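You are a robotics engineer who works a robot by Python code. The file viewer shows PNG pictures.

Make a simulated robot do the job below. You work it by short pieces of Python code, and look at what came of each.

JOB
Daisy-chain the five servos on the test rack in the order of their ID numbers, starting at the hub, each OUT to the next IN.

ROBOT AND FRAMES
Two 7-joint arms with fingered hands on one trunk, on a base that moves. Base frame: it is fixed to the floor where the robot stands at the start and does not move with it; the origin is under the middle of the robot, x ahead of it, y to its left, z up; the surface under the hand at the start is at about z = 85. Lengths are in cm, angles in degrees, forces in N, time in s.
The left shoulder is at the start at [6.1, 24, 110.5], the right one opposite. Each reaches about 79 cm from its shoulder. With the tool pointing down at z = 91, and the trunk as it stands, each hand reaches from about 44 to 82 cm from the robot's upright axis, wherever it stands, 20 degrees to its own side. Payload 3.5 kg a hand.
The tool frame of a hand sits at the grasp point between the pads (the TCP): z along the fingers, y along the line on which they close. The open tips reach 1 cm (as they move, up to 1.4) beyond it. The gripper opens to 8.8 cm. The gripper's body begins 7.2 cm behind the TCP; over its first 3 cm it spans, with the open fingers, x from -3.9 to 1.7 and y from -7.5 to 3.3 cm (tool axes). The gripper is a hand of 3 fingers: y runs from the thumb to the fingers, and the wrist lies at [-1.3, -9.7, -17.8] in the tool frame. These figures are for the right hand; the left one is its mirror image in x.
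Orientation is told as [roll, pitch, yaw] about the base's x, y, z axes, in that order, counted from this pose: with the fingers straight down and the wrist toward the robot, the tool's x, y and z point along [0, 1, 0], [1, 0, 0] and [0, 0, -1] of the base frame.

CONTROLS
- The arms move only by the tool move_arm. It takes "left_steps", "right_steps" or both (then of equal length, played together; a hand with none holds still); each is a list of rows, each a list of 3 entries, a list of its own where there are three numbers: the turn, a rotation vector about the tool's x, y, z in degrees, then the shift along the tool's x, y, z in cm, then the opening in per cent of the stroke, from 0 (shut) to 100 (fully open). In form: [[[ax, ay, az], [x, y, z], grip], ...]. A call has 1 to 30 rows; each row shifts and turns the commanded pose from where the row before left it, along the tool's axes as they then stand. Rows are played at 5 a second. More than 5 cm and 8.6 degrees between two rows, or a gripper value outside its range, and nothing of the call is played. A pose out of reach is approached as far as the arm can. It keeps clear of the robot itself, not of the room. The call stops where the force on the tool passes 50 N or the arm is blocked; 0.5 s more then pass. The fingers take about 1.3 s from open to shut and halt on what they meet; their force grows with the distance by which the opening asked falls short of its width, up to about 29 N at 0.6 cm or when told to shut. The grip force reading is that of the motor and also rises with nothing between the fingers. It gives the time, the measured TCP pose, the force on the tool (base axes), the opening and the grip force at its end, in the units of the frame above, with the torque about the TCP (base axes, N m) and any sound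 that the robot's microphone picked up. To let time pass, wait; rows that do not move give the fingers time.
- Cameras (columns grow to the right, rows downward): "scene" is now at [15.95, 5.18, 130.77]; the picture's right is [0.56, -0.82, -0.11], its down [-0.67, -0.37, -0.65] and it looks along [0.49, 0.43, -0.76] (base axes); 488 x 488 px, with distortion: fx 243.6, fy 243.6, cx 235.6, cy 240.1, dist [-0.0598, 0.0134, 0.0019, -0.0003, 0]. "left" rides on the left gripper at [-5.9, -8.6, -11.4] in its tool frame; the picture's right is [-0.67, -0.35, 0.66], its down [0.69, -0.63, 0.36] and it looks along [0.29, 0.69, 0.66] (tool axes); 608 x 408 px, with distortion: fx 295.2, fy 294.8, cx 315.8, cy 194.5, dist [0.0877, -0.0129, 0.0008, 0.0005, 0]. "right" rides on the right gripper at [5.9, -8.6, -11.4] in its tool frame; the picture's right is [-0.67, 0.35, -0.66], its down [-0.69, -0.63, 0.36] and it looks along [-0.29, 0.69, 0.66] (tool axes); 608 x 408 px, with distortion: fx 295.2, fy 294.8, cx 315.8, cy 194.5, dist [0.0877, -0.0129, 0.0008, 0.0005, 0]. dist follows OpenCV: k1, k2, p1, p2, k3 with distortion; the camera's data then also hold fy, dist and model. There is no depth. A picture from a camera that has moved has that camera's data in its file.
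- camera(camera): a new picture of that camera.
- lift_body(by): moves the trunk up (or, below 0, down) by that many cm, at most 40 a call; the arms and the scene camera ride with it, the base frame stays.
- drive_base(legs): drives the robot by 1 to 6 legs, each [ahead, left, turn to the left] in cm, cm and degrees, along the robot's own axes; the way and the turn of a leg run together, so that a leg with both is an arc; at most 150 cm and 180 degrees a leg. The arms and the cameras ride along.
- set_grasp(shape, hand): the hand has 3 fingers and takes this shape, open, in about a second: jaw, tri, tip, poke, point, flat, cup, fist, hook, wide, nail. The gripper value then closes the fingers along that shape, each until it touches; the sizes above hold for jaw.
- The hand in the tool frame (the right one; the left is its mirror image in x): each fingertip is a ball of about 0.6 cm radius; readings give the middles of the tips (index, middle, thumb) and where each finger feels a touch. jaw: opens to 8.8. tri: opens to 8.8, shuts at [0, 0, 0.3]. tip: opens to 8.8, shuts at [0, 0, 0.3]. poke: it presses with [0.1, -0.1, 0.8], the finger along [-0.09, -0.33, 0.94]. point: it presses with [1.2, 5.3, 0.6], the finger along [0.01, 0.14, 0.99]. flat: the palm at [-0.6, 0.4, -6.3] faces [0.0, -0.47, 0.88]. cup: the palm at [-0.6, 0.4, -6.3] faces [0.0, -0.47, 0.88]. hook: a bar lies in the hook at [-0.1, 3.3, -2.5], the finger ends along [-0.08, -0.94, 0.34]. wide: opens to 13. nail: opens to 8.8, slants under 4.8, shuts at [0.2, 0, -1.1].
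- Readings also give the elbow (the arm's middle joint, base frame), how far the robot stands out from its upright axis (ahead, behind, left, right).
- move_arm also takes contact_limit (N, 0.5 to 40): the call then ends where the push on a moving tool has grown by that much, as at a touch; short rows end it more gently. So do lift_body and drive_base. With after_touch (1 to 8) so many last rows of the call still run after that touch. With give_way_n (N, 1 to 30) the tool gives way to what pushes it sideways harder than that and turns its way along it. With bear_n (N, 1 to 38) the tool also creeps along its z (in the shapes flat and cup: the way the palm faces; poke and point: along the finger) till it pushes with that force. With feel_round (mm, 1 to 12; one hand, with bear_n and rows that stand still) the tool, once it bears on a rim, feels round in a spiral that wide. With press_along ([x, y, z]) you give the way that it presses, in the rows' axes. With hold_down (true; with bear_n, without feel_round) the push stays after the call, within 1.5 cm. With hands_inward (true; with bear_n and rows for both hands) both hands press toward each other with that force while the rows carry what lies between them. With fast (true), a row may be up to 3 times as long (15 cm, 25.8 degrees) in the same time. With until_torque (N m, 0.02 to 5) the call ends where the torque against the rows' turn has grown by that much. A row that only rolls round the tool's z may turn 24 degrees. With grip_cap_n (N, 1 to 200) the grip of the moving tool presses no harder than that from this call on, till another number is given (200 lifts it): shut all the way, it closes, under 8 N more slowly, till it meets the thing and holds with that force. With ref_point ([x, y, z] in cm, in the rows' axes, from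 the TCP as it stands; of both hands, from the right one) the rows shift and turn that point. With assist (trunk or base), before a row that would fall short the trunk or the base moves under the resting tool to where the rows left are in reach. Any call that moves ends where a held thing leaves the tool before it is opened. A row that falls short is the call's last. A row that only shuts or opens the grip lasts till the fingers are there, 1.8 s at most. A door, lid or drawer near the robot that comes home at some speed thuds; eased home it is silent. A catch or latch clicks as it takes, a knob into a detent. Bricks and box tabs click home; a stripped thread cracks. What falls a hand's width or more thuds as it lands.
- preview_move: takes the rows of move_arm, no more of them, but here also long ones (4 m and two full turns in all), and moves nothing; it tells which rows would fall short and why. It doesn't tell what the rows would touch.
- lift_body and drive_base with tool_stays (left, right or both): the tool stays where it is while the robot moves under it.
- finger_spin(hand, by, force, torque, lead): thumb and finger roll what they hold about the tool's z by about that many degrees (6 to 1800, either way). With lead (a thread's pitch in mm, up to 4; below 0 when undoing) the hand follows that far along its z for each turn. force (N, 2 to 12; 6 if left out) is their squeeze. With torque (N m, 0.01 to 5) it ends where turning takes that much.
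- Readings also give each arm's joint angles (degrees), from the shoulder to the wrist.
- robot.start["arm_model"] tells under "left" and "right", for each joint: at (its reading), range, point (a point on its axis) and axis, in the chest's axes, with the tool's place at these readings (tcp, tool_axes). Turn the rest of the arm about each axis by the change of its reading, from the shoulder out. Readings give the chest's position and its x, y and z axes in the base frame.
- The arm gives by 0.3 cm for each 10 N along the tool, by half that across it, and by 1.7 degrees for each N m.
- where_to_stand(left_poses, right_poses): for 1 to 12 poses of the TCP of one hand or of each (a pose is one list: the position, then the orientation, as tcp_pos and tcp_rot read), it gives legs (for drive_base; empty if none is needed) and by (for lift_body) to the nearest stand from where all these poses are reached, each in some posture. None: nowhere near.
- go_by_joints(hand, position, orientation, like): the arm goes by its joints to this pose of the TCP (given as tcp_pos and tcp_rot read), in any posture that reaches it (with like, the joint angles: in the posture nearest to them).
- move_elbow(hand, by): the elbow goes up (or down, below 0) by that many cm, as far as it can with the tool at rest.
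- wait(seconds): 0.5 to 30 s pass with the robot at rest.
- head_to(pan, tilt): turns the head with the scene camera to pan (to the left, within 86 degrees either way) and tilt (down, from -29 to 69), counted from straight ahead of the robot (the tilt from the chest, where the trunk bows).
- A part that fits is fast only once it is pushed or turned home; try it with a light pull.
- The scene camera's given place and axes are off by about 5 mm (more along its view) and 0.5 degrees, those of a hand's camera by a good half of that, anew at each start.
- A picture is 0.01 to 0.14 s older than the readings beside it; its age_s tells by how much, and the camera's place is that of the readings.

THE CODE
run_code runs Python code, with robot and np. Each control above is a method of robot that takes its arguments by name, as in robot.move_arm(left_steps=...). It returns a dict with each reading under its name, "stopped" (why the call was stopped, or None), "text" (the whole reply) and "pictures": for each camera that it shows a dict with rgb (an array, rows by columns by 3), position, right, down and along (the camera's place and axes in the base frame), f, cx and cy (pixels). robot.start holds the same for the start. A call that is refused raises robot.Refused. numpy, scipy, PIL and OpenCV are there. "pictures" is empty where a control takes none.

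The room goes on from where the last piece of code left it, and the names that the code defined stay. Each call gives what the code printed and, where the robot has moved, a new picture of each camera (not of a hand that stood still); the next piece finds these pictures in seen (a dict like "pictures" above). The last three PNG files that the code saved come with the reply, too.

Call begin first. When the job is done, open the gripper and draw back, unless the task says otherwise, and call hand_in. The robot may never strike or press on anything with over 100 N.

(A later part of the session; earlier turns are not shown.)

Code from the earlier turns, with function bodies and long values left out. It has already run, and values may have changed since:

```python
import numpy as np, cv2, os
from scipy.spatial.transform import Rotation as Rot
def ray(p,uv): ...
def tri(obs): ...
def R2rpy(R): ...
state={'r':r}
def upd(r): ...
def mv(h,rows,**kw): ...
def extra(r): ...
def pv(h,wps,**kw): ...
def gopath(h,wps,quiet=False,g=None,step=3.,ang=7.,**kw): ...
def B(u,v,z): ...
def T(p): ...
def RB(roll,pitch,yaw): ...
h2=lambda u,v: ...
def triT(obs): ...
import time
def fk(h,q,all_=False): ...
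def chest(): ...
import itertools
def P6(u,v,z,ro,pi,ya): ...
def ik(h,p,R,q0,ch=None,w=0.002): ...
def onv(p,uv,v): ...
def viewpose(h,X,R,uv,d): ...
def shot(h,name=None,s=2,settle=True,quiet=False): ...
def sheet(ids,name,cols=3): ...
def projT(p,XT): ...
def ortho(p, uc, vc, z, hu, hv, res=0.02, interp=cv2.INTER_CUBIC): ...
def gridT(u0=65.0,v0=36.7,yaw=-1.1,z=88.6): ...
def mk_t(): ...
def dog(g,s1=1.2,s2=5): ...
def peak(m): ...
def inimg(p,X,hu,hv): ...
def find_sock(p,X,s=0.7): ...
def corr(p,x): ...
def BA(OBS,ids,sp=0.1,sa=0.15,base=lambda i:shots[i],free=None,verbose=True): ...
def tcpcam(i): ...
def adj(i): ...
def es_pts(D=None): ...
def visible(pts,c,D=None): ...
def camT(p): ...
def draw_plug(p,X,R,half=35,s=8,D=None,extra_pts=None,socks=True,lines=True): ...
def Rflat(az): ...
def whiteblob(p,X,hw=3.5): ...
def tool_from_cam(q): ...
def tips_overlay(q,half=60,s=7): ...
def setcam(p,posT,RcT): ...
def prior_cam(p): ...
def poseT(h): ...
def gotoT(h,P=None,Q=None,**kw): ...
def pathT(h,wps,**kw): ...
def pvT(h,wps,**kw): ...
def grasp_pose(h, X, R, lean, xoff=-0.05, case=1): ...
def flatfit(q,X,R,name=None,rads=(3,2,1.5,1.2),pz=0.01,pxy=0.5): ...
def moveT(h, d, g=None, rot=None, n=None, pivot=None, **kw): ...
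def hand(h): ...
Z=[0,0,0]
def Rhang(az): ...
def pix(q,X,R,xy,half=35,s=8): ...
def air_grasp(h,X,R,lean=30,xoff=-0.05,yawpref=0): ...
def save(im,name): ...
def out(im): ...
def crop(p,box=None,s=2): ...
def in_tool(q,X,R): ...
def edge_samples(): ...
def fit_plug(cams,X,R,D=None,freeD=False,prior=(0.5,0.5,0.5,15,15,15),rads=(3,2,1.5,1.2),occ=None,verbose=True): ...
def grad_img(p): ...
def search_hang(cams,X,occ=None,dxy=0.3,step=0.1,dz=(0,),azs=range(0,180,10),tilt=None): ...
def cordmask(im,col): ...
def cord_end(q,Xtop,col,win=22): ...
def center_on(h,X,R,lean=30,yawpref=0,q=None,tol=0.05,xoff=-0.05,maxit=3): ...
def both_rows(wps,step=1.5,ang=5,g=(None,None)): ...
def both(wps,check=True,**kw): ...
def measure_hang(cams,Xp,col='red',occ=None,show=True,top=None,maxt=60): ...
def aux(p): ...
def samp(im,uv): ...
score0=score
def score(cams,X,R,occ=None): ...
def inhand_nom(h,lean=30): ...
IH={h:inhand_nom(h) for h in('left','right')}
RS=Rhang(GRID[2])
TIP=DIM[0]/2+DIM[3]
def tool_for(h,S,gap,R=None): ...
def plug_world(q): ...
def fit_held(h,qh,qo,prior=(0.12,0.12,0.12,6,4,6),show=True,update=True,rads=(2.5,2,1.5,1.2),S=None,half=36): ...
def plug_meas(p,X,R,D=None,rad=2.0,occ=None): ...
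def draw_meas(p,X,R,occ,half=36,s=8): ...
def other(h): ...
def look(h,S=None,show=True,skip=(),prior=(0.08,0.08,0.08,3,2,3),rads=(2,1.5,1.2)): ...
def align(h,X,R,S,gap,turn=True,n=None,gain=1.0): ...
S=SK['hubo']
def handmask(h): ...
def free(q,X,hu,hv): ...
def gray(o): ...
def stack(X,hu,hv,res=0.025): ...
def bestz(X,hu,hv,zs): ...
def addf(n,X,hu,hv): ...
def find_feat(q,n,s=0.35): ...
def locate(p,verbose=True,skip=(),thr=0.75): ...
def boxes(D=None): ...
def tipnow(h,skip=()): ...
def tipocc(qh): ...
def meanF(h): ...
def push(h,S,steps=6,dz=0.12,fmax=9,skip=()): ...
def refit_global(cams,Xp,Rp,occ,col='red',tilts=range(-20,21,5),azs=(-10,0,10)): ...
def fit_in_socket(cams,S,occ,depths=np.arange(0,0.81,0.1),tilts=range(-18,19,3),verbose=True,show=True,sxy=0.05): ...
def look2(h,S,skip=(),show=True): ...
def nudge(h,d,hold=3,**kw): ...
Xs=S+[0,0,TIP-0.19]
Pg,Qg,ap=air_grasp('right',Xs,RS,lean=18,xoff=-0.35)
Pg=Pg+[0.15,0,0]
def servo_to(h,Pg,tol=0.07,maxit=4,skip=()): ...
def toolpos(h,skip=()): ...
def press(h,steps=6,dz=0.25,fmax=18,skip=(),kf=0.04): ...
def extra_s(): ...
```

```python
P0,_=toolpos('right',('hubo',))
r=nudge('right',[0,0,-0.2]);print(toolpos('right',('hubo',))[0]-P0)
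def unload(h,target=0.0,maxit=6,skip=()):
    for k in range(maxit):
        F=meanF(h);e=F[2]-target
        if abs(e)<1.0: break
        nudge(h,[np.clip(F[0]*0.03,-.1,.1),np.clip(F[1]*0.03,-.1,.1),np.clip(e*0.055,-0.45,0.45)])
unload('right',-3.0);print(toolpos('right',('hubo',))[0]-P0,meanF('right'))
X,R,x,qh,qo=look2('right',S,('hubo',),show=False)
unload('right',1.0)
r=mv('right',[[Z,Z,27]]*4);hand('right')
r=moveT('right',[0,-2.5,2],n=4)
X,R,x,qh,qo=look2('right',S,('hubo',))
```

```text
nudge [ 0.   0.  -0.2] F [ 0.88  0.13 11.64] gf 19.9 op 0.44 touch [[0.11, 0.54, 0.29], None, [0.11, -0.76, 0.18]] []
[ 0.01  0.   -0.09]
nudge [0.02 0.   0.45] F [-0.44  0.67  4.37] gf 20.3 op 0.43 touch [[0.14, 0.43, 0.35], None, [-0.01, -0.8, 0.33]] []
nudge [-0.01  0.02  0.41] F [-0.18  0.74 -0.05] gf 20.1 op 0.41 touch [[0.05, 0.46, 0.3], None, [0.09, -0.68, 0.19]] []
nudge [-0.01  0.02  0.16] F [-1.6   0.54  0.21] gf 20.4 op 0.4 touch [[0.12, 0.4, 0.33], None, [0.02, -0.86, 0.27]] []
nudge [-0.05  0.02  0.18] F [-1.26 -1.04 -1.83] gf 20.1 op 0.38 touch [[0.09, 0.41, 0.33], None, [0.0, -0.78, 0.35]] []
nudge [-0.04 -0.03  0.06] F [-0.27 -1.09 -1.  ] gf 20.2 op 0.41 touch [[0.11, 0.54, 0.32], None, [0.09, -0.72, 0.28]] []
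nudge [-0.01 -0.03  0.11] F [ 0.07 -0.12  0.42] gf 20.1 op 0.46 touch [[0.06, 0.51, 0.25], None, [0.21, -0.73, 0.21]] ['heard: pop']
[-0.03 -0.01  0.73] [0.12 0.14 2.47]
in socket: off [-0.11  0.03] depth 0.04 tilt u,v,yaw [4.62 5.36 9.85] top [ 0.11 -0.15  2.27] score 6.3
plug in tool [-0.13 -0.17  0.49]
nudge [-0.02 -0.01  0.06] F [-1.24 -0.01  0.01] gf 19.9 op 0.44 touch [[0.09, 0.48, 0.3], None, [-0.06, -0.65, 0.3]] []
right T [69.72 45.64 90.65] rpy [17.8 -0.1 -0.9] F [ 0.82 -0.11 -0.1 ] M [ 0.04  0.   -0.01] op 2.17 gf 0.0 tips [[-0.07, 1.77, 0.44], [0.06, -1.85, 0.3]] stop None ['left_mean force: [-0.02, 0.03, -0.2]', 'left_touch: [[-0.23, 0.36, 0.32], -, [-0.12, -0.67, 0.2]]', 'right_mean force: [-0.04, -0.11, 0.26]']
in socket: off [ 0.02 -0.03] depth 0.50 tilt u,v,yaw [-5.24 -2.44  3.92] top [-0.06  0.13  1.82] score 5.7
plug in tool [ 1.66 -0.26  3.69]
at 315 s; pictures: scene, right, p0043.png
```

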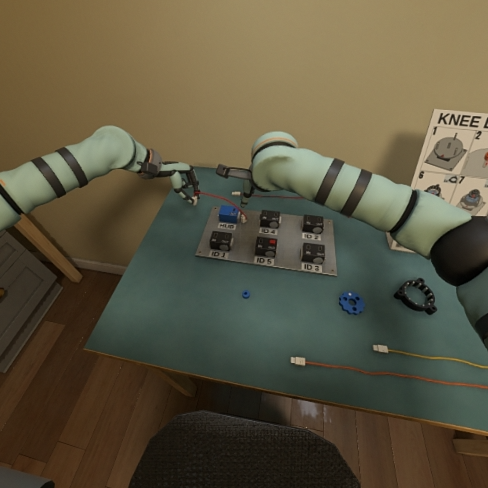

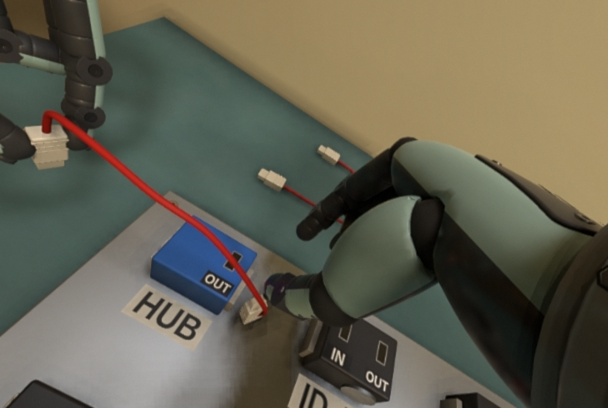

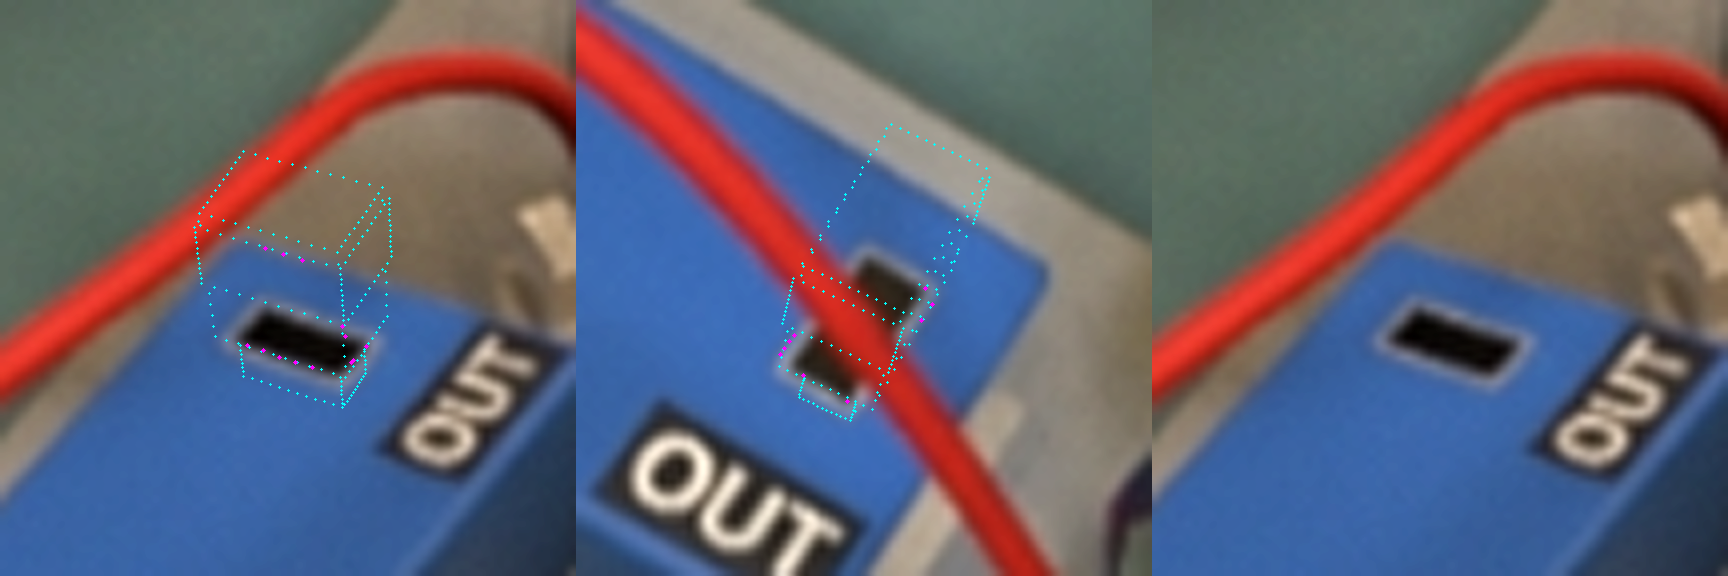

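```python
r=pathT('right',[((66,36,97),(20,0,0)),((62,28,97),(20,0,0))],step=2,ang=6,g=32)
r=pathT('left',[((68,52,102),(-10,0,-15)),((64,46,112.5),(12,0,0))],step=1.0,ang=3)
upd(robot.wait(seconds=5))
a=shot('left',quiet=True);b=shot('right',settle=False,quiet=True);qa=locate(a);qb=locate(b)
out(np.hstack([crop(a,None,1),crop(b,None,1)]))
XB,RBp=measure_hang([qa,qb],np.array([63.8,40.5,95.5]))
```

```text
right pos [47.37, 48.59, 96.94] rot [20.2, -0.4, 21.4] F [-0.2, 0.4, -0.5] M [0.04, 0.01, -0.01] op 2.51 gf 0.1 stop None ['left_touch: [[-0.24, 0.37, 0.3], -, [-0.12, -0.84, 0.21]]', "right joints allow a turn about the tool's z of: [100.0, -140.0]"]
left pos [42.58, 66.17, 112.4] rot [12.2, -0.1, 21.6] F [-0.2, 0.7, 0.3] M [0.0, -0.04, 0.01] op 0.82 gf 6.9 stop None ['left_touch: [[-0.06, 0.31, 0.22], -, [-0.01, -0.86, 0.18]]', "left joints allow a turn about the tool's z of: [100.0, -80.0]"]
located 142 13 rms 0.03 d [ 0.04  0.1  -0.05] [ 0.   -0.07  0.06]
located 143 18 rms 0.04 d [ 0.03 -0.01 -0.01] [-0.04 -0.08 -0.02]
cord end not found in two views
scores [8.23 8.21 7.6  7.57 7.45 7.41]
plug [64.15 40.96 95.68] nose [ 0.57  0.46 -0.68] wide [-0.82  0.4  -0.41] n [19, 11] medres 0.09 sd [0.02 0.01 0.03 1.21 1.37 1.46] 
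az 153.7 tilt 46.9
at 328 s; pictures: scene, right, left, p0044.png, p0045.png
```

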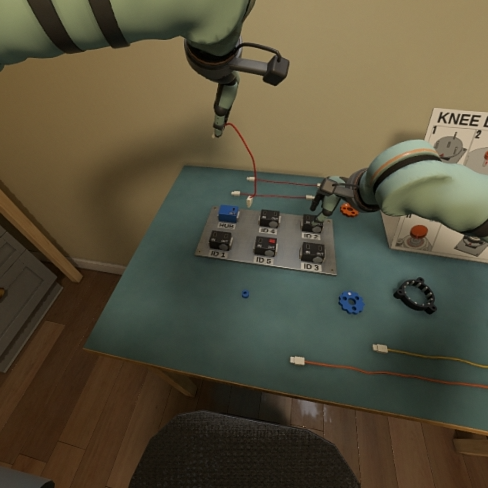

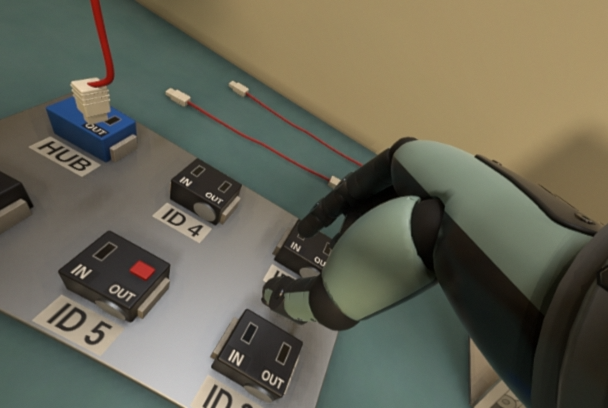

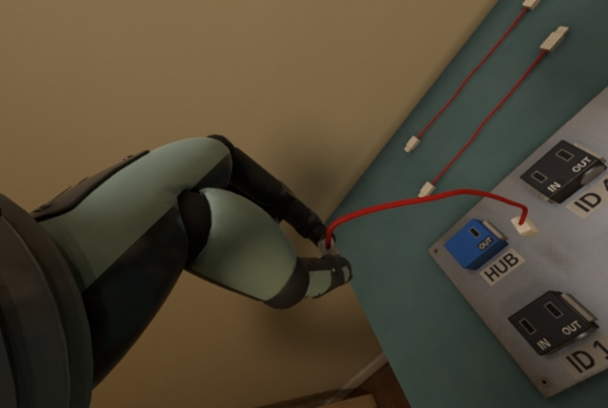

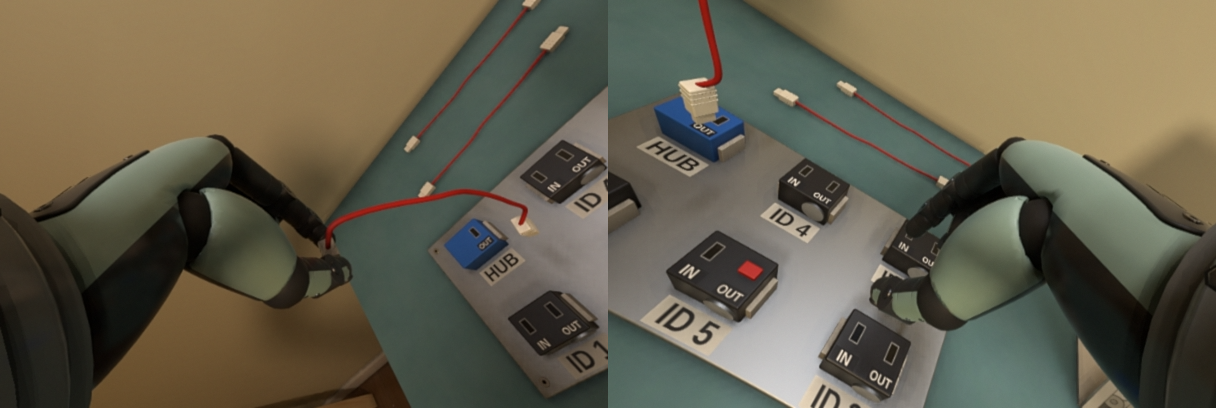

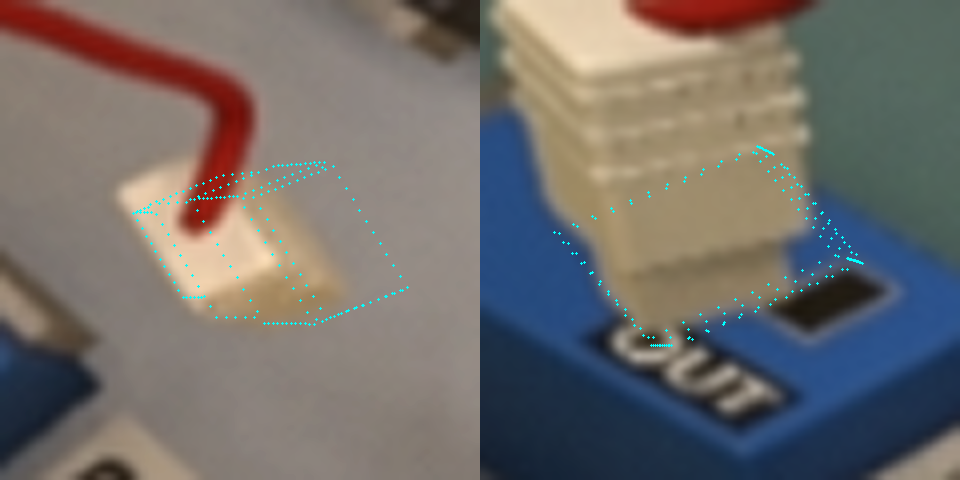

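```python
from collections import deque
def cord_end(q,Xtop,col,win=35):
    c=projT(q,Xtop)[0];m=cordmask(q['rgb'],col).astype(np.uint8);H,W=m.shape
    yy,xx=np.mgrid[:H,:W];dd=np.hypot(xx-c[0],yy-c[1]);Rw=win+25;m[dd>Rw]=0
    n,lab,stt,cen=cv2.connectedComponentsWithStats(m);best=None
    for k in range(1,n):
        if stt[k,4]<25: continue
        M=lab==k;seed=M&((dd>Rw-2)|(yy<2)|(yy>H-3)|(xx<2)|(xx>W-3))
        if not seed.any(): continue
        D=np.full((H,W),-1.);D[seed]=0;dq=deque(zip(*np.where(seed)))
        while dq:
            y,x=dq.popleft()
            for dy,dx in((1,0),(-1,0),(0,1),(0,-1),(1,1),(1,-1),(-1,1),(-1,-1)):
                y2,x2=y+dy,x+dx
                if 0<=y2<H and 0<=x2<W and M[y2,x2] and D[y2,x2]<0: D[y2,x2]=D[y,x]+np.hypot(dy,dx);dq.append((y2,x2))
        wd=max(2.0,0.3*295/np.linalg.norm(Xtop-camT(q))*0.8)
        sel=D>D.max()-wd;e=np.array([xx[sel].mean(),yy[sel].mean()]);d=np.linalg.norm(e-c)
        ring=(np.hypot(xx-e[0],yy-e[1])<wd+4)&(aux(q)[2]==0)
        if d<win and ring.any() and aux(q)[0][ring].mean()>0.3 and(best is None or d<best[0]): best=(d,e)
    return None if best is None else best[1]
CORDP=np.array([[-0.88,0,0],[-0.95,0,0]])
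XB,RBp=measure_hang([qa,qb],np.array([63.8,40.5,96.5]),maxt=50)
```

```text
cord end [64.02 40.95 97.66] [array([0.1, 0.1]), array([ 0.3, -0. ])]
scores [13.55 13.52 13.39 13.38 12.69 12.42]
plug [64.13 41.17 96.81] nose [ 0.15  0.22 -0.97] wide [-0.94  0.32 -0.07] n [18, 43] medres 0.21 sd [0.02 0.02 0.03 0.5  0.61 1.27] 
az 161.3 tilt 15.1
at 328 s; pictures: p0046.png
```

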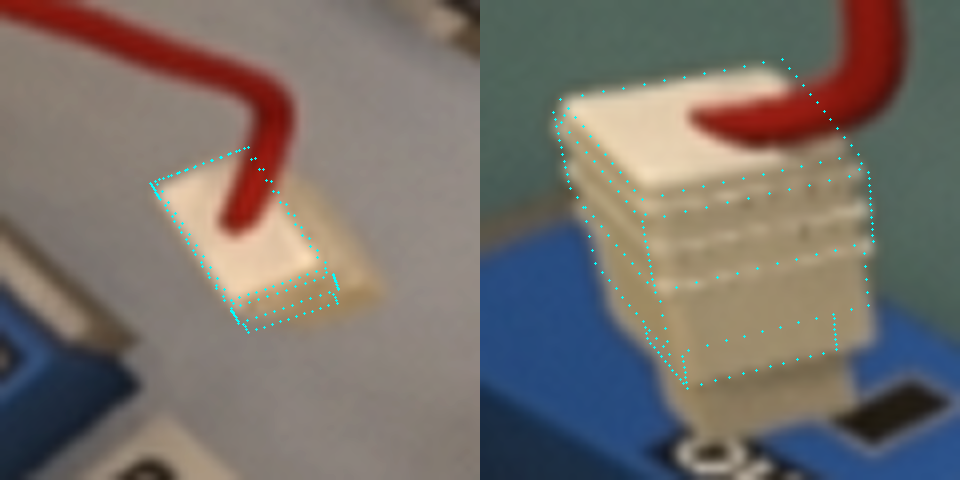

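```python
from scipy.spatial import cKDTree
def corners():
    bx=boxes();return [np.array([[a,b,c] for a in(lo[0],hi[0]) for b in(lo[1],hi[1]) for c in(lo[2],hi[2])]) for lo,hi in bx[:2]]
class Sil:
    def __init__(s,q,top,nrm=np.array([0,0,-1.]),occ=None):
        s.q=q;d=np.linalg.norm(top-camT(q));ppc=295/d;c=projT(q,top+nrm*0.6)[0];ct=projT(q,top)[0]
        hw=int(3.4*ppc)+2;s.x0,s.y0=int(c[0])-hw,int(c[1])-hw
        pad=lambda a:cv2.copyMakeBorder(a,300,300,300,300,cv2.BORDER_CONSTANT)[s.y0+300:s.y0+300+2*hw,s.x0+300:s.x0+300+2*hw]
        im=pad(cv2.GaussianBlur(q['rgb'],(0,0),0.6));val=pad(np.ones(q['rgb'].shape[:2],np.uint8))>0;cd=pad(aux(q)[2])>0;pl=pad(aux(q)[0])
        f=im.astype(float)+4;ft=np.dstack([np.log(f[...,0]/f[...,1])/0.012,np.log(f[...,1]/f[...,2])/0.018,np.log(f[...,1])/0.09])
        yy,xx=np.mgrid[:2*hw,:2*hw];xx=xx+s.x0;yy=yy+s.y0
        seg=projT(q,top+nrm*np.linspace(0,1.1,6)[:,None]);dm=np.min([np.hypot(xx-a[0],yy-a[1]) for a in seg],0)
        fg=(dm<0.42*ppc)&val&~cd&(pl>0.3);bg=(np.hypot(xx-c[0],yy-c[1])>1.9*ppc)&val&~cd
        if fg.sum()<10: s.L=None;return
        F=ft.reshape(-1,3);k=3
        df=cKDTree(ft[fg]).query(F,k)[0][:,-1];db=cKDTree(ft[bg]).query(F,8)[0][:,-1]
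        L=np.clip((db-df)/1.5,-1,1).reshape(fg.shape)*0.7+0.3*(2*pl-1);L[cd|~val]=0
        s.L=cv2.resize(L.astype(np.float32),None,fx=2,fy=2,interpolation=cv2.INTER_LINEAR);s.A=(2*ppc)**2*2.0
    def __call__(s,X,R):
        if s.L is None: return 0
        m=np.zeros(s.L.shape,np.uint8)
        for cs in corners():
            uv=(projT(s.q,cs@R.T+X)-[s.x0,s.y0]+.5)*2-.5
            cv2.fillConvexPoly(m,cv2.convexHull(np.round(uv*16).astype(np.int32)),1,shift=4)
        return float(s.L[m>0].sum()/s.A)
def measure_hang(cams,Xp,col='red',occ=None,show=True,top=None,maxt=60,nrm=(0,0,-1.)):
    if top is None:
        ends=[(q,cord_end(q,Xp+[0,0,0.82],col)) for q in cams];ends=[e for e in ends if e[1] is not None]
        if len(ends)>=2: Xt,e=tri(ends);top=T(Xt);print('cord end',top,e)
        else: top=Xp+[0,0,0.82];print('cord end not found in two views')
    nrm=np.array(nrm,float)
    for rnd in range(2):
        sils=[Sil(q,top,nrm) for q in cams];res=[]
        for a in range(-maxt,maxt+1,8):
            for b in range(-maxt,maxt+1,8):
                if np.hypot(a,b)>maxt+5: continue
                Rt=Rot.from_rotvec(np.radians([a,b,0])).as_matrix()
                for az in range(0,180,15 if rnd else 45):
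                    R=Rt@Rhang(az);X=top+R[:,0]*0.86;res.append((sum(s(X,R) for s in sils),X,R))
        res.sort(key=lambda t:-t[0]);nrm=res[0][2][:,0]
    tot=lambda X,R: 6*sum(s(X,R) for s in sils)+score0(cams,X,R,occ)
    res=sorted([(tot(X,R),X,R) for _,X,R in res[:80]],key=lambda t:-t[0]);cand=[]
    for s,X,R in res[:6]:
        X2,R2,_=fit_plug(cams,X,R,prior=(0.15,0.15,0.15,5,5,10),occ=occ,rads=(2,1.5),verbose=False);cand.append((tot(X2,R2),X2,R2))
    cand.sort(key=lambda t:-t[0]);print('scores',np.round([c[0] for c in cand],2))
    X,R,_=fit_plug(cams,cand[0][1],cand[0][2],prior=(0.15,0.15,0.15,5,5,10),occ=occ,rads=(1.5,1.2))
    print('az %.1f'%np.degrees(np.arctan2(R[1,1],R[0,1])),'tilt %.1f'%np.degrees(np.arccos(-R[2,0])),'sil',[round(s(X,R),2) for s in sils])
    if show: out(np.hstack([draw_plug(q,X,R,half=30) for q in cams]))
    return X,R
t0=time.time();XB,RBp=measure_hang([qa,qb],np.array([63.8,40.5,96.5]),maxt=56);print(time.time()-t0)
```

```text
cord end [64.02 40.95 97.66] [array([0.1, 0.1]), array([ 0.3, -0. ])]
scores [23.5  23.19 23.15 22.34 22.31 21.76]
plug [64.04 41.07 96.72] nose [ 0.02  0.03 -1.  ] wide [-0.95  0.3  -0.01] n [31, 60] medres 0.16 sd [0.01 0.01 0.02 0.41 0.43 1.05] 
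az 162.6 tilt 2.1 sil [0.85, 1.92]
6.885791301727295
at 328 s; pictures: p0047.png
```

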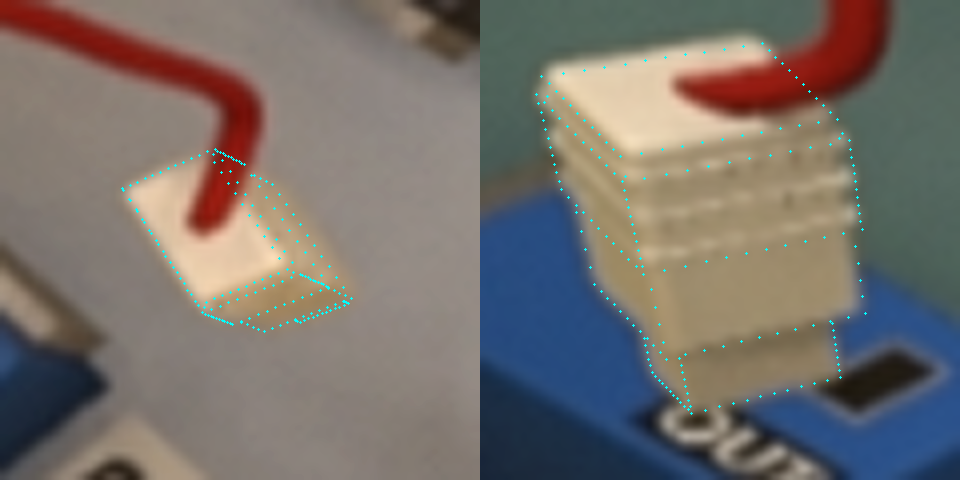

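```python
def approach_air(h,X,R,lean=22,xoff=-0.3,yawpref=0,prev=(),g=34,back=3.0,col='red'):
    Pg,Qg,ap=air_grasp(h,X,R,lean=lean,xoff=xoff,yawpref=yawpref)
    print('grasp',Pg,R2rpy(Qg),pvT(h,[(Pg-ap*back,Qg),(Pg,Qg)]))
    pathT(h,[(Pg-ap*back,Qg)],step=2,ang=6,g=g,quiet=True)
    a=shot(other(h),quiet=True);b=shot(h,settle=False,quiet=True);qo=locate(a,False);qh=locate(b,False)
    X2,R2,_=fit_plug([qh,qo]+list(prev),X,R,prior=(0.15,0.15,0.15,4,4,6),rads=(2.5,2,1.5,1.2),occ=[tipocc(qh),tipocc(qh)]+[None]*len(prev))
    q,X3,R3=center_on(h,X2,R2,lean=lean,xoff=xoff,yawpref=yawpref,q=qh)
    out(np.hstack([draw_plug(qh,X2,R2,half=33),draw_plug(qo,X2,R2,half=33),draw_plug(q,X3,R3,half=33)]));return X3,R3,q
X3,R3,q=approach_air('right',XB,RBp,lean=24,prev=[qb])
```

```text
grasp [63.99 40.92 97.31] [ 25.98  -0.63 -17.38] ['every row is in reach']
plug [63.99 41.03 96.81] nose [ 0.01 -0.01 -1.  ] wide [-0.96  0.29 -0.01] n [44, 25, 57] medres 0.17 sd [0.01 0.01 0.01 0.32 0.32 0.76] 
it 0 nobs 11 plug shift [-0.04  0.02 -0.01] left to go [0.11 0.01 0.  ] in tool [-0.09  0.1   0.61]
it 1 nobs 11 plug shift [0.03 0.   0.01] left to go [0.03 0.07 0.08] in tool [-0.02  0.01  0.55]
it 2 nobs 12 plug shift [0.02 0.03 0.  ] left to go [-0.06 -0.06 -0.01] in tool [-0.2  -0.04  0.57]
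at 335 s; pictures: scene, right, p0048.png
```

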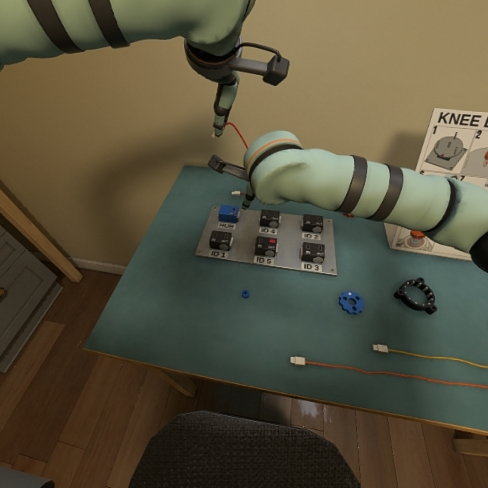

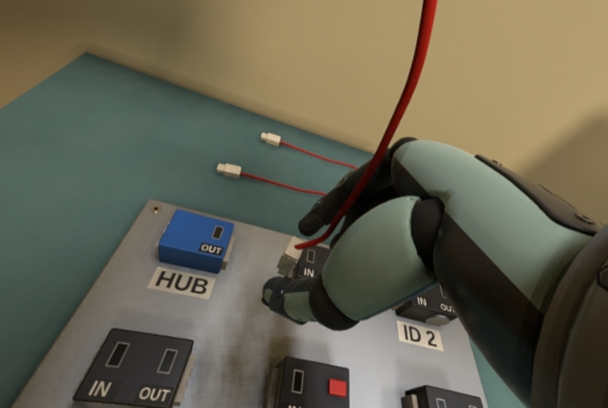

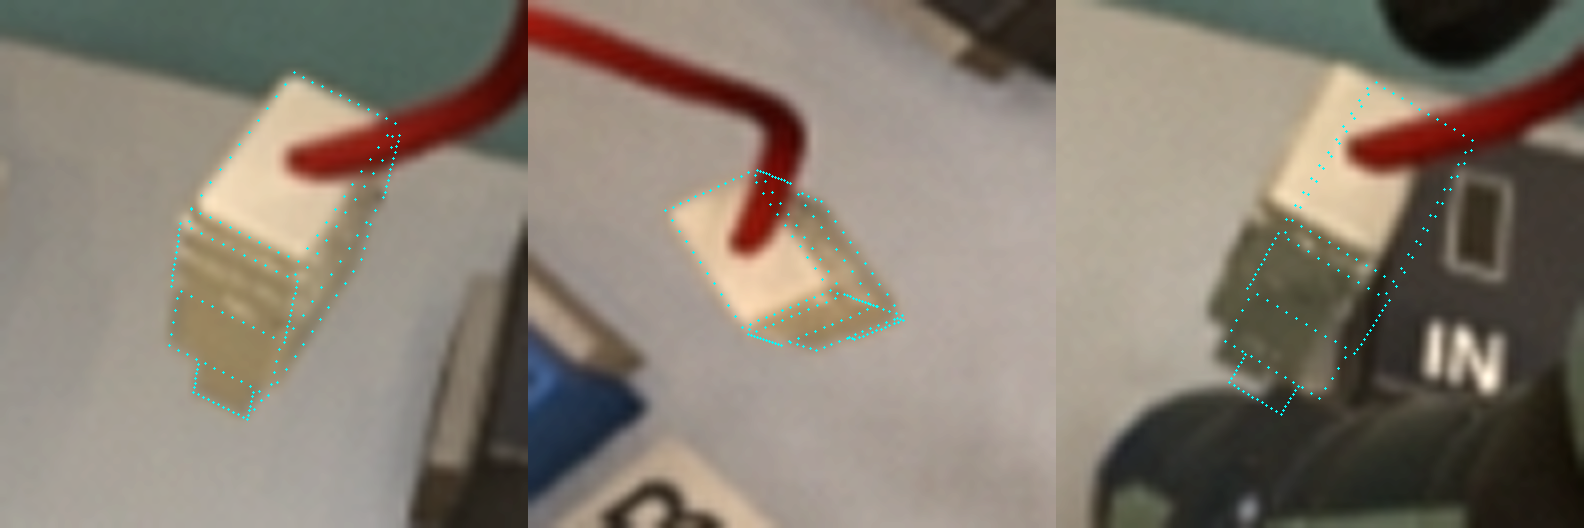

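```python
def refit_own(q,X,R,col='red',rng=0.4):
    oc=tipocc(q);top=X-R[:,0]*0.82;e=cord_end(q,top,col,win=14)
    if e is not None:
        o,d=ray(q,e);o=T(o);d=T(d);t2=o+d*((top[2]+0.05-o[2])/d[2]);print('cord end shift',t2-top);X=X+np.r_[(t2-top)[:2],0]
    sil=Sil(q,X-R[:,0]*0.82,R[:,0]);res=[]
    for du in np.arange(-0.15,0.16,0.05):
        for dv in np.arange(-0.15,0.16,0.05):
            for az in(-10,-5,0,5,10):
                R2=Rot.from_rotvec(R[:,0]*np.radians(az)).as_matrix()@R;res.append((3*sil(X+[du,dv,0],R2)+score0([q],X+[du,dv,0],R2,oc),X+[du,dv,0],R2))
    _,X,R=max(res,key=lambda t:t[0])
    X,R,_=fit_plug([q],X,R,prior=(0.06,0.06,0.02,2,2,4),occ=oc,rads=(1.5,1.2));return X,R
P,Q=poseT('right');r=moveT('right',[0,0,0],rot=Q[:,1]*9,pivot=P+Q@[0,0,0.32],n=3);hand('right')
upd(robot.wait(seconds=2))
q=locate(shot('right',quiet=True));X4,R4=refit_own(q,X3,R3);print(in_tool(q,X4,R4))
out(draw_plug(q,X4,R4,half=45))
```

```text
right T [64.1  41.   97.35] rpy [ 32.6  -0.6 -17.1] F [-0.28  0.11  0.3 ] M [-0.01  0.03  0.02] op 2.8 gf 0.1 tips [[0.03, 2.14, 0.47], [-0.07, -2.11, 0.17]] stop None ['left_touch: [[-0.14, 0.52, 0.32], -, [-0.04, -0.72, 0.24]]']
located 149 8 rms 0.04 d [ 0.01 -0.01 -0.  ] [-0.08  0.03  0.01]
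cord end shift [0.13 0.09 0.05]
plug [64.17 41.26 96.81] nose [ 0.02 -0.01 -1.  ] wide [-0.96  0.26 -0.03] n [33] medres 0.21 sd [0.02 0.01 0.02 0.75 0.7  1.62] 
(array([-0.08,  0.04,  0.56]), array([[-0.54, -0.04,  0.84],
       [ 0.02, -1.  , -0.03],
       [ 0.84, -0.  ,  0.54]]))
at 339 s; pictures: scene, right, p0049.png
```

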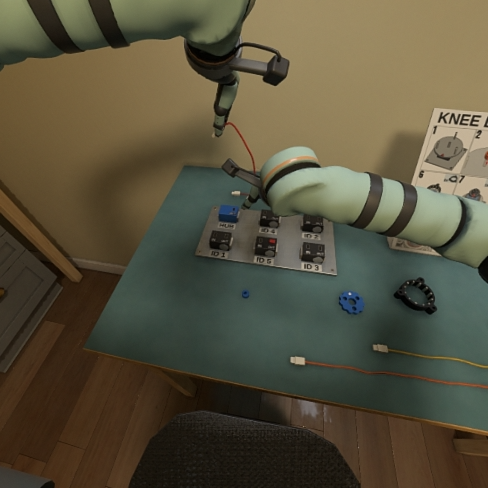

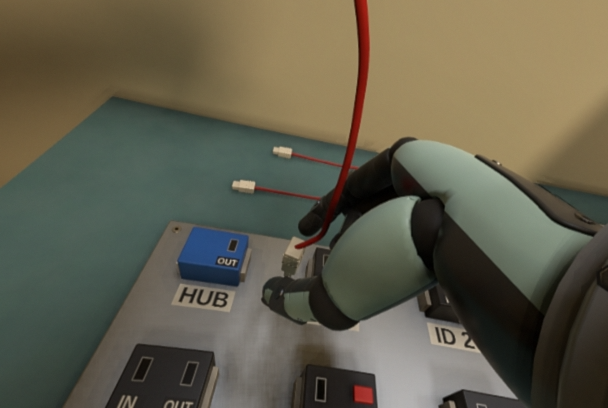

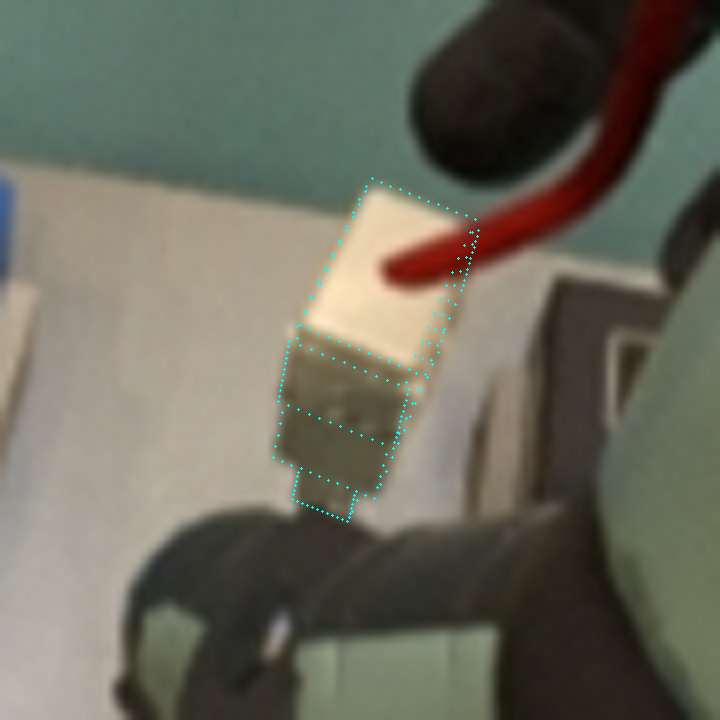

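```python
r=mv('right',[[Z,Z,0]]*4,grip_cap_n=7);hand('right')
q2=locate(shot('right',quiet=True));hand('right')
out(draw_plug(q2,X4,R4,half=45))
```

```text
right T [64.09 40.99 97.35] rpy [ 32.6  -0.6 -17.1] F [-0.58 -0.1   0.5 ] M [ 0.03 -0.    0.01] op 0.71 gf 6.9 tips [[0.1, 0.64, 0.35], [0.03, -1.15, 0.24]] stop None ['left_mean force: [-0.04, 0.16, -0.2]', 'left_touch: [[-0.07, 0.38, 0.33], -, [0.01, -0.82, 0.18]]', 'right_mean force: [-0.04, -0.02, 0.15]', 'right_touch: [[0.25, 0.37, 0.25], -, [-0.02, -0.82, 0.19]]']
located 150 8 rms 0.04 d [ 0.01 -0.01 -0.01] [-0.08  0.03  0.01]
right T [64.09 40.99 97.35] rpy [ 32.6  -0.6 -17.1] F [ 0.87 -0.24  0.1 ] M [-0.01 -0.02  0.01] op 0.71 gf 7.0 tips [[0.1, 0.64, 0.35], [0.03, -1.15, 0.24]] stop None ['left_mean force: [-0.18, -0.12, -0.36]', 'left_touch: [[-0.14, 0.37, 0.36], -, [0.05, -0.81, 0.25]]', 'right_mean force: [0.08, -0.25, -0.14]', 'right_touch: [[0.12, 0.42, 0.36], -, [-0.05, -0.82, 0.23]]']
at 342 s; pictures: scene, right, p0050.png
```

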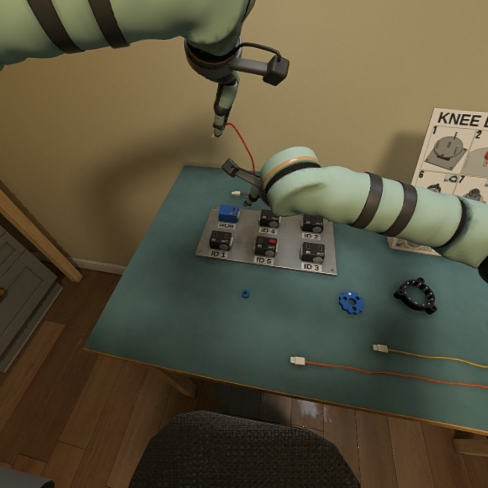

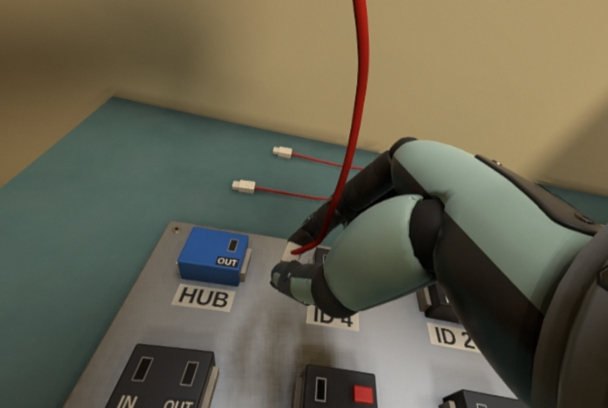

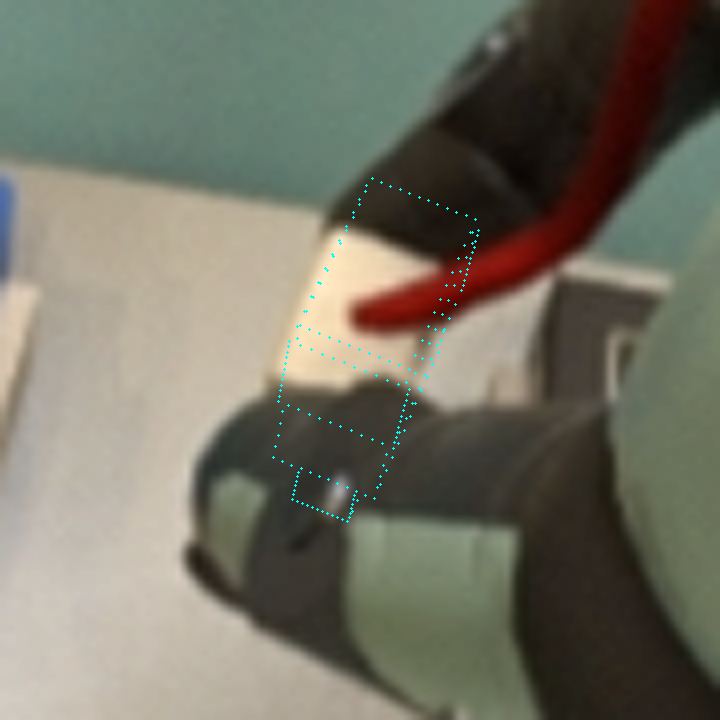

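```python
def setIH(h,q,X,R,y=-0.25):
    x,Ri=in_tool(q,X,R)
    if Ri[1,1]<0: Ri=Ri@np.diag([1,-1,-1])
    x=x.copy();x[1]=y;IH[h]=(x,Ri)
setIH('right',q,X4,R4)
def held_global(h,S=None,skip=(),show=True,col='red',trng=(-10,-5,0,5,10)):
    a=shot(other(h),quiet=True);b=shot(h,settle=False,quiet=True)
    qo=locate(a,False,skip=skip);qh=locate(b,False,skip=skip);Xw,Rw=plug_world(qh);oc=tipocc(qh);cams=[qo,qh]
    top=Xw-Rw[:,0]*0.82;sils=[Sil(qo,top,Rw[:,0])];P,Q=tool_from_cam(qh);piv=P+Q@[0,-0.2,0.3];res=[]
    for t in trng:
        for az in(-8,0,8):
            Rd=Rot.from_rotvec(Rw[:,1]*np.radians(t)).as_matrix()@Rot.from_rotvec(Rw[:,0]*np.radians(az)).as_matrix()
            for d in itertools.product((-0.1,0,0.1),repeat=3):
                X=piv+Rd@(Xw-piv)+Rw@np.array(d);R=Rd@Rw;res.append((score0(cams,X,R,oc)+2*sils[0](X,R),X,R))
    res.sort(key=lambda t:-t[0]);cand=[]
    for s,X,R in res[:5]:
        X2,R2,_=fit_plug(cams,X,R,prior=(0.1,0.1,0.1,4,3,5),occ=oc,rads=(2,1.5),verbose=False);cand.append((score0(cams,X2,R2,oc)+2*sils[0](X2,R2),X2,R2))
    _,X,R=max(cand,key=lambda t:t[0]);IH[h]=in_tool(qh,X,R);print('seen',qo['nobs'],qh['nobs'])
    X,R=fit_held(h,qh,qo,S=S,show=show,prior=(0.1,0.1,0.1,4,3,5),rads=(1.5,1.2));return X,R,qh,qo
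Pr,Qr=tool_for('right',S,0.8);print(Pr,R2rpy(Qr))
r=both([(((66,52,104),(-10,0,-10)),((67,42,96),(33,0,-8))),(((69,56,92.5),(-25,0,-25)),(Pr,Qr))])
X,R,qh,qo=held_global('right',S,('hubo',))
```

```text
[69.72 45.47 91.53] [32.82  0.95 -2.9 ]
left [68.95 55.77 92.59] [-25.    0.2 -24.8] op 0.91 gf 7.2 elbow [ 37.41  79.69 109.63] [[-0.09, 0.45, 0.4], None, [-0.05, -0.83, 0.24]]
right [69.6  45.65 91.4 ] [32.6  0.8 -3.1] op 0.71 gf 7.2 elbow [ 46.39   9.36 105.33] [[0.11, 0.42, 0.31], None, [-0.05, -0.82, 0.18]]
seen 7 5
plug [69.39 45.89 90.94] nose [-0.04  0.04 -1.  ] wide [ 1.    0.   -0.04] n [29, 5] medres 0.10 sd [0.03 0.03 0.04 1.05 0.59 1.99] 
in hand [-0.02 -0.35  0.56] lean 30.6 nose y -1.7
tip - socket [-0.14  0.23  0.72] turn needed [-2.1  -2.28 -1.15]
at 347 s; pictures: scene, right, left, p0051.png
```

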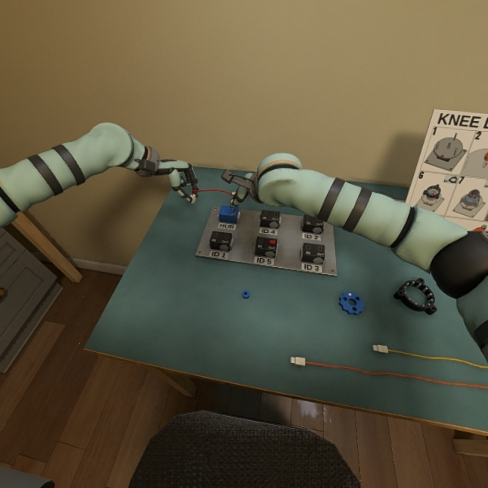

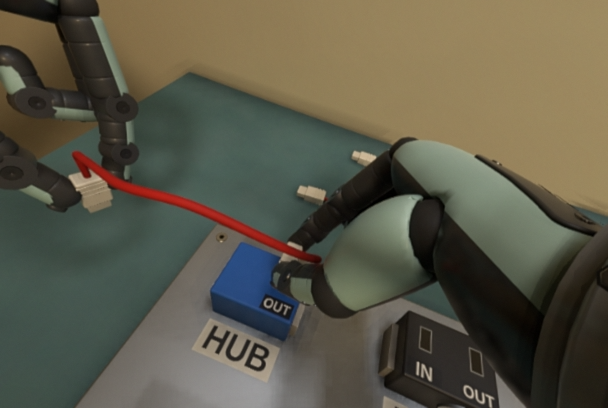

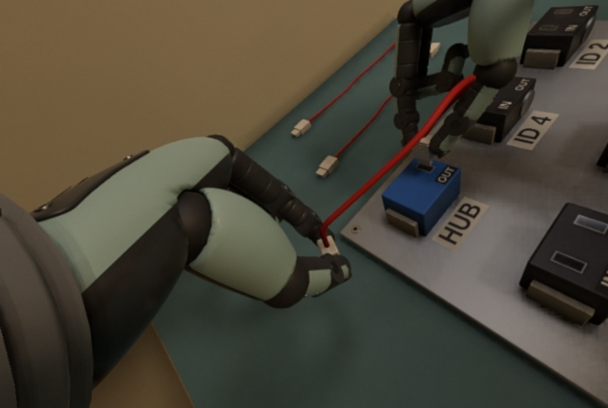

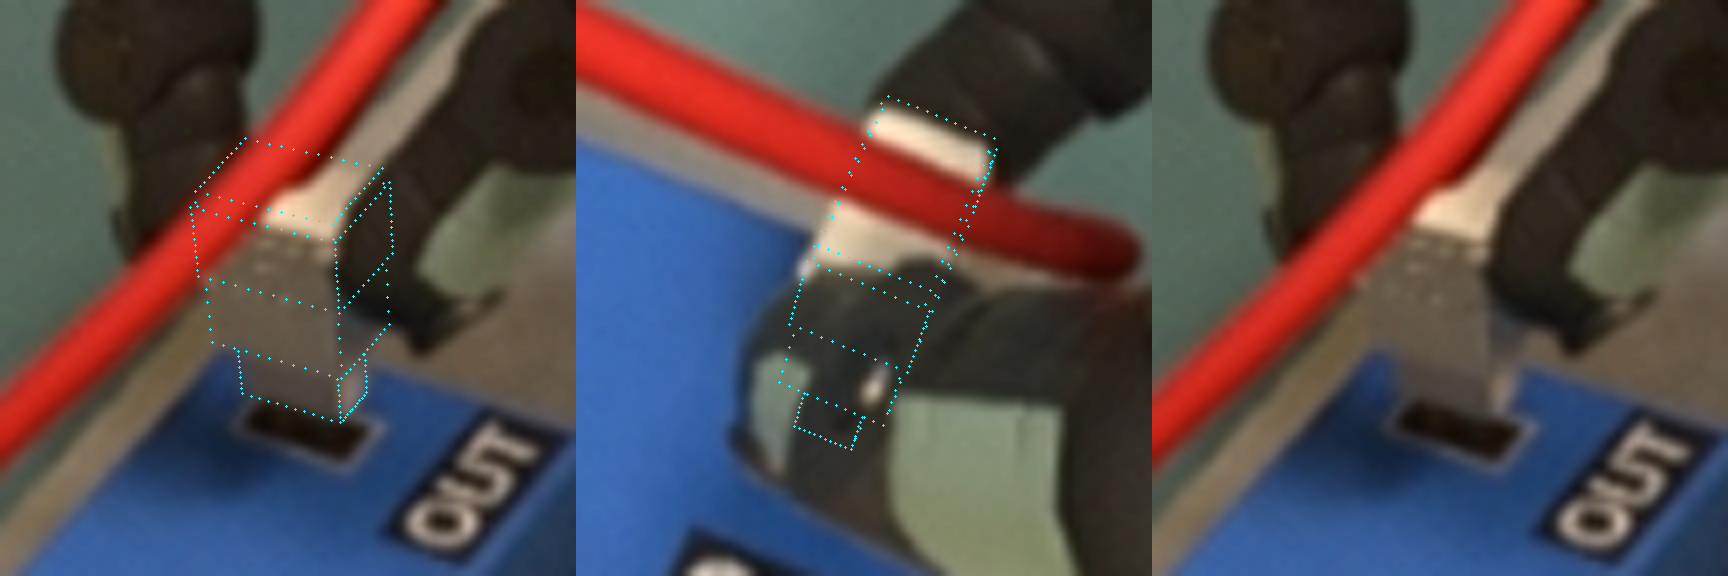

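```python
def fine_align(h,S,X,R,gap=0.15,skip=(),tol=0.05,maxit=6):
    align(h,X,R,S,gap+0.15,gain=0.7)
    X,R,qh,qo=look(h,S,skip=skip,show=False)
    for it in range(maxit):
        t=X+R[:,0]*TIP-S;d=np.array([0,0,gap])-t
        if np.linalg.norm(t[:2])<tol and t[2]<gap+0.2: break
        moveT(h,d,n=2);t1,qh=tipnow(h,skip);X,R=plug_world(qh);print('tip',t1-S)
    return look(h,S,skip=skip)
X,R,qh,qo=fine_align('right',S,X,R,skip=('hubo',))
```

```text
sockets seen 7 5
plug [69.5  45.68 90.48] nose [ 0.01 -0.02 -1.  ] wide [ 1.   -0.03  0.01] n [33, 6] medres 0.08 sd [0.03 0.02 0.04 1.31 0.71 1.65] 
in hand [-0.07 -0.36  0.62] lean 32.7 nose y 0.2
tip - socket [ 0.05 -0.07  0.26] turn needed [1.18 0.83 0.77]
tip [-0.03 -0.1   0.14]
tip [0.02 0.04 0.17]
sockets seen 7 5
plug [69.52 45.77 90.35] nose [ 0.   -0.05 -1.  ] wide [ 1.   -0.03  0.01] n [33, 3] medres 0.10 sd [0.03 0.02 0.03 0.59 1.42 1.71] 
in hand [-0.1  -0.32  0.66] lean 34.2 nose y -0.3
tip - socket [ 0.05 -0.02  0.13] turn needed [2.66 0.25 0.75]
at 351 s; pictures: scene, right, p0052.png
```

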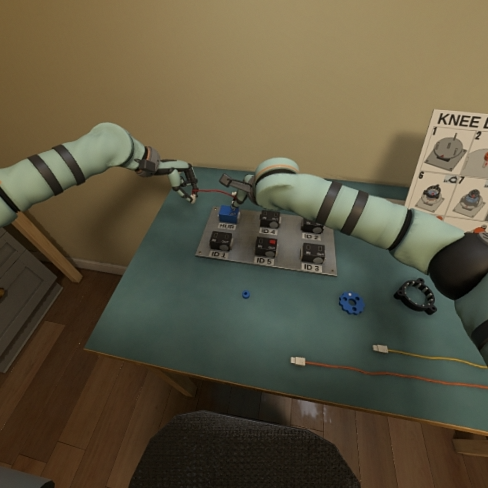

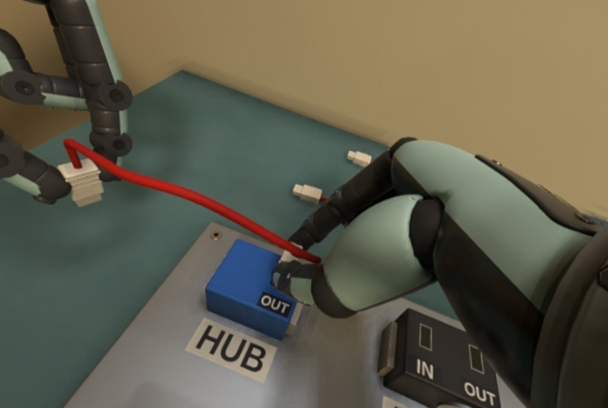

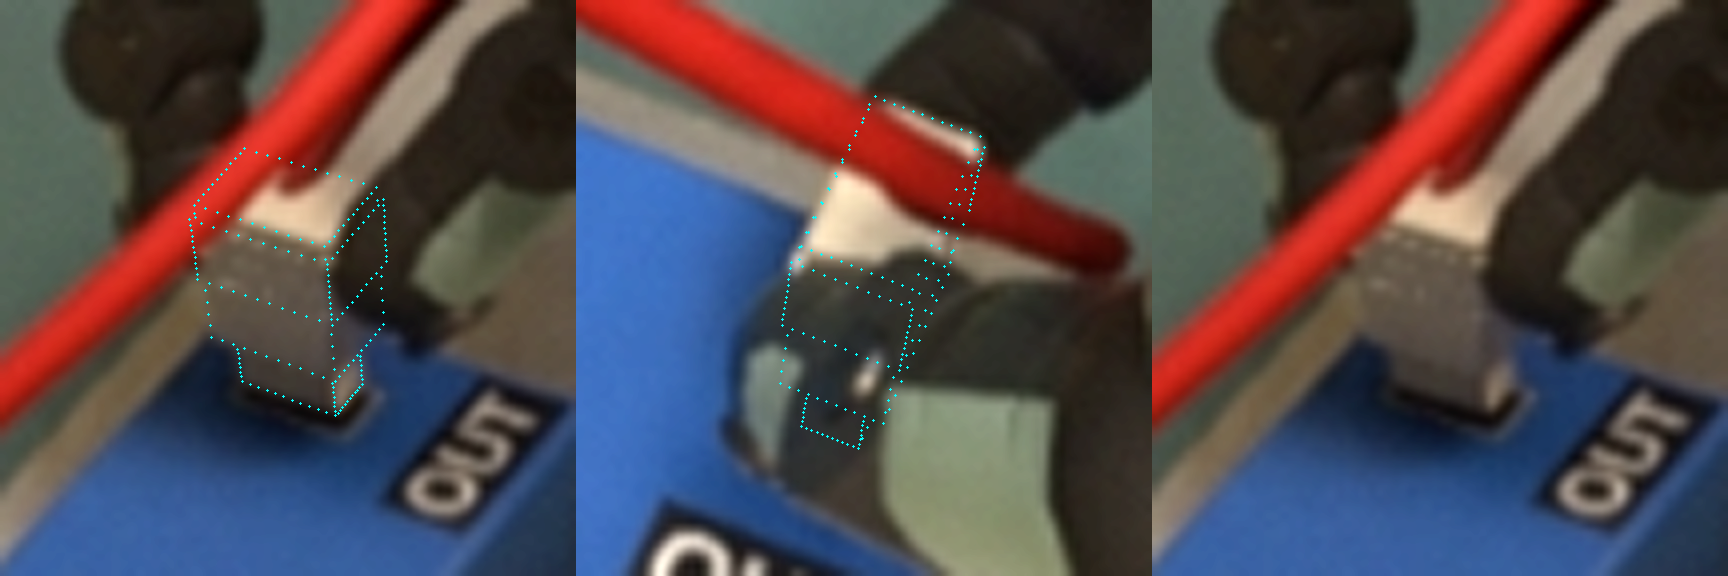

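```python
def engage(h,S,skip=(),fstop=2.5,steps=6,dz=0.15):
    for k in range(steps):
        t,q=tipnow(h,skip);e=(S-t)[:2]
        lat=np.clip(e*0.7,-0.08,0.08)*(abs(e)>0.04) if t[2]-S[2]>-0.1 else np.zeros(2)
        r=nudge(h,[lat[0],lat[1],-dz]);F=meanF(h)
        if F[2]>fstop: break
    t,q=tipnow(h,skip);print('rigid tip',t-S,meanF(h))
engage('right',S,('hubo',))
X,R,x,qh,qo=look2('right',S,('hubo',))
```

```text
nudge [-0.03  0.   -0.15] F [-0.34 -0.22  0.61] gf 7.3 op 0.71 touch [[0.03, 0.43, 0.33], None, [-0.03, -0.78, 0.18]] []
nudge [-0.03  0.04 -0.15] F [ 0.32 -0.46  1.9 ] gf 6.8 op 0.71 touch [[0.14, 0.42, 0.3], None, [0.0, -0.83, 0.18]] []
nudge [ 0.    0.   -0.15] F [0.86 0.11 4.73] gf 7.1 op 0.71 touch [[0.14, 0.48, 0.44], None, [-0.04, -0.66, 0.3]] []
rigid tip [-0.07 -0.05 -0.24] [ 1.05 -0.34  4.31]
in socket: off [-0.03 -0.01] depth 0.13 tilt u,v,yaw [-1.82 -2.16 -0.36] top [-0.11  0.06  2.2 ] score 8.4
plug in tool [-0.02 -0.32  0.57]
at 356 s; pictures: scene, right, p0053.png
```

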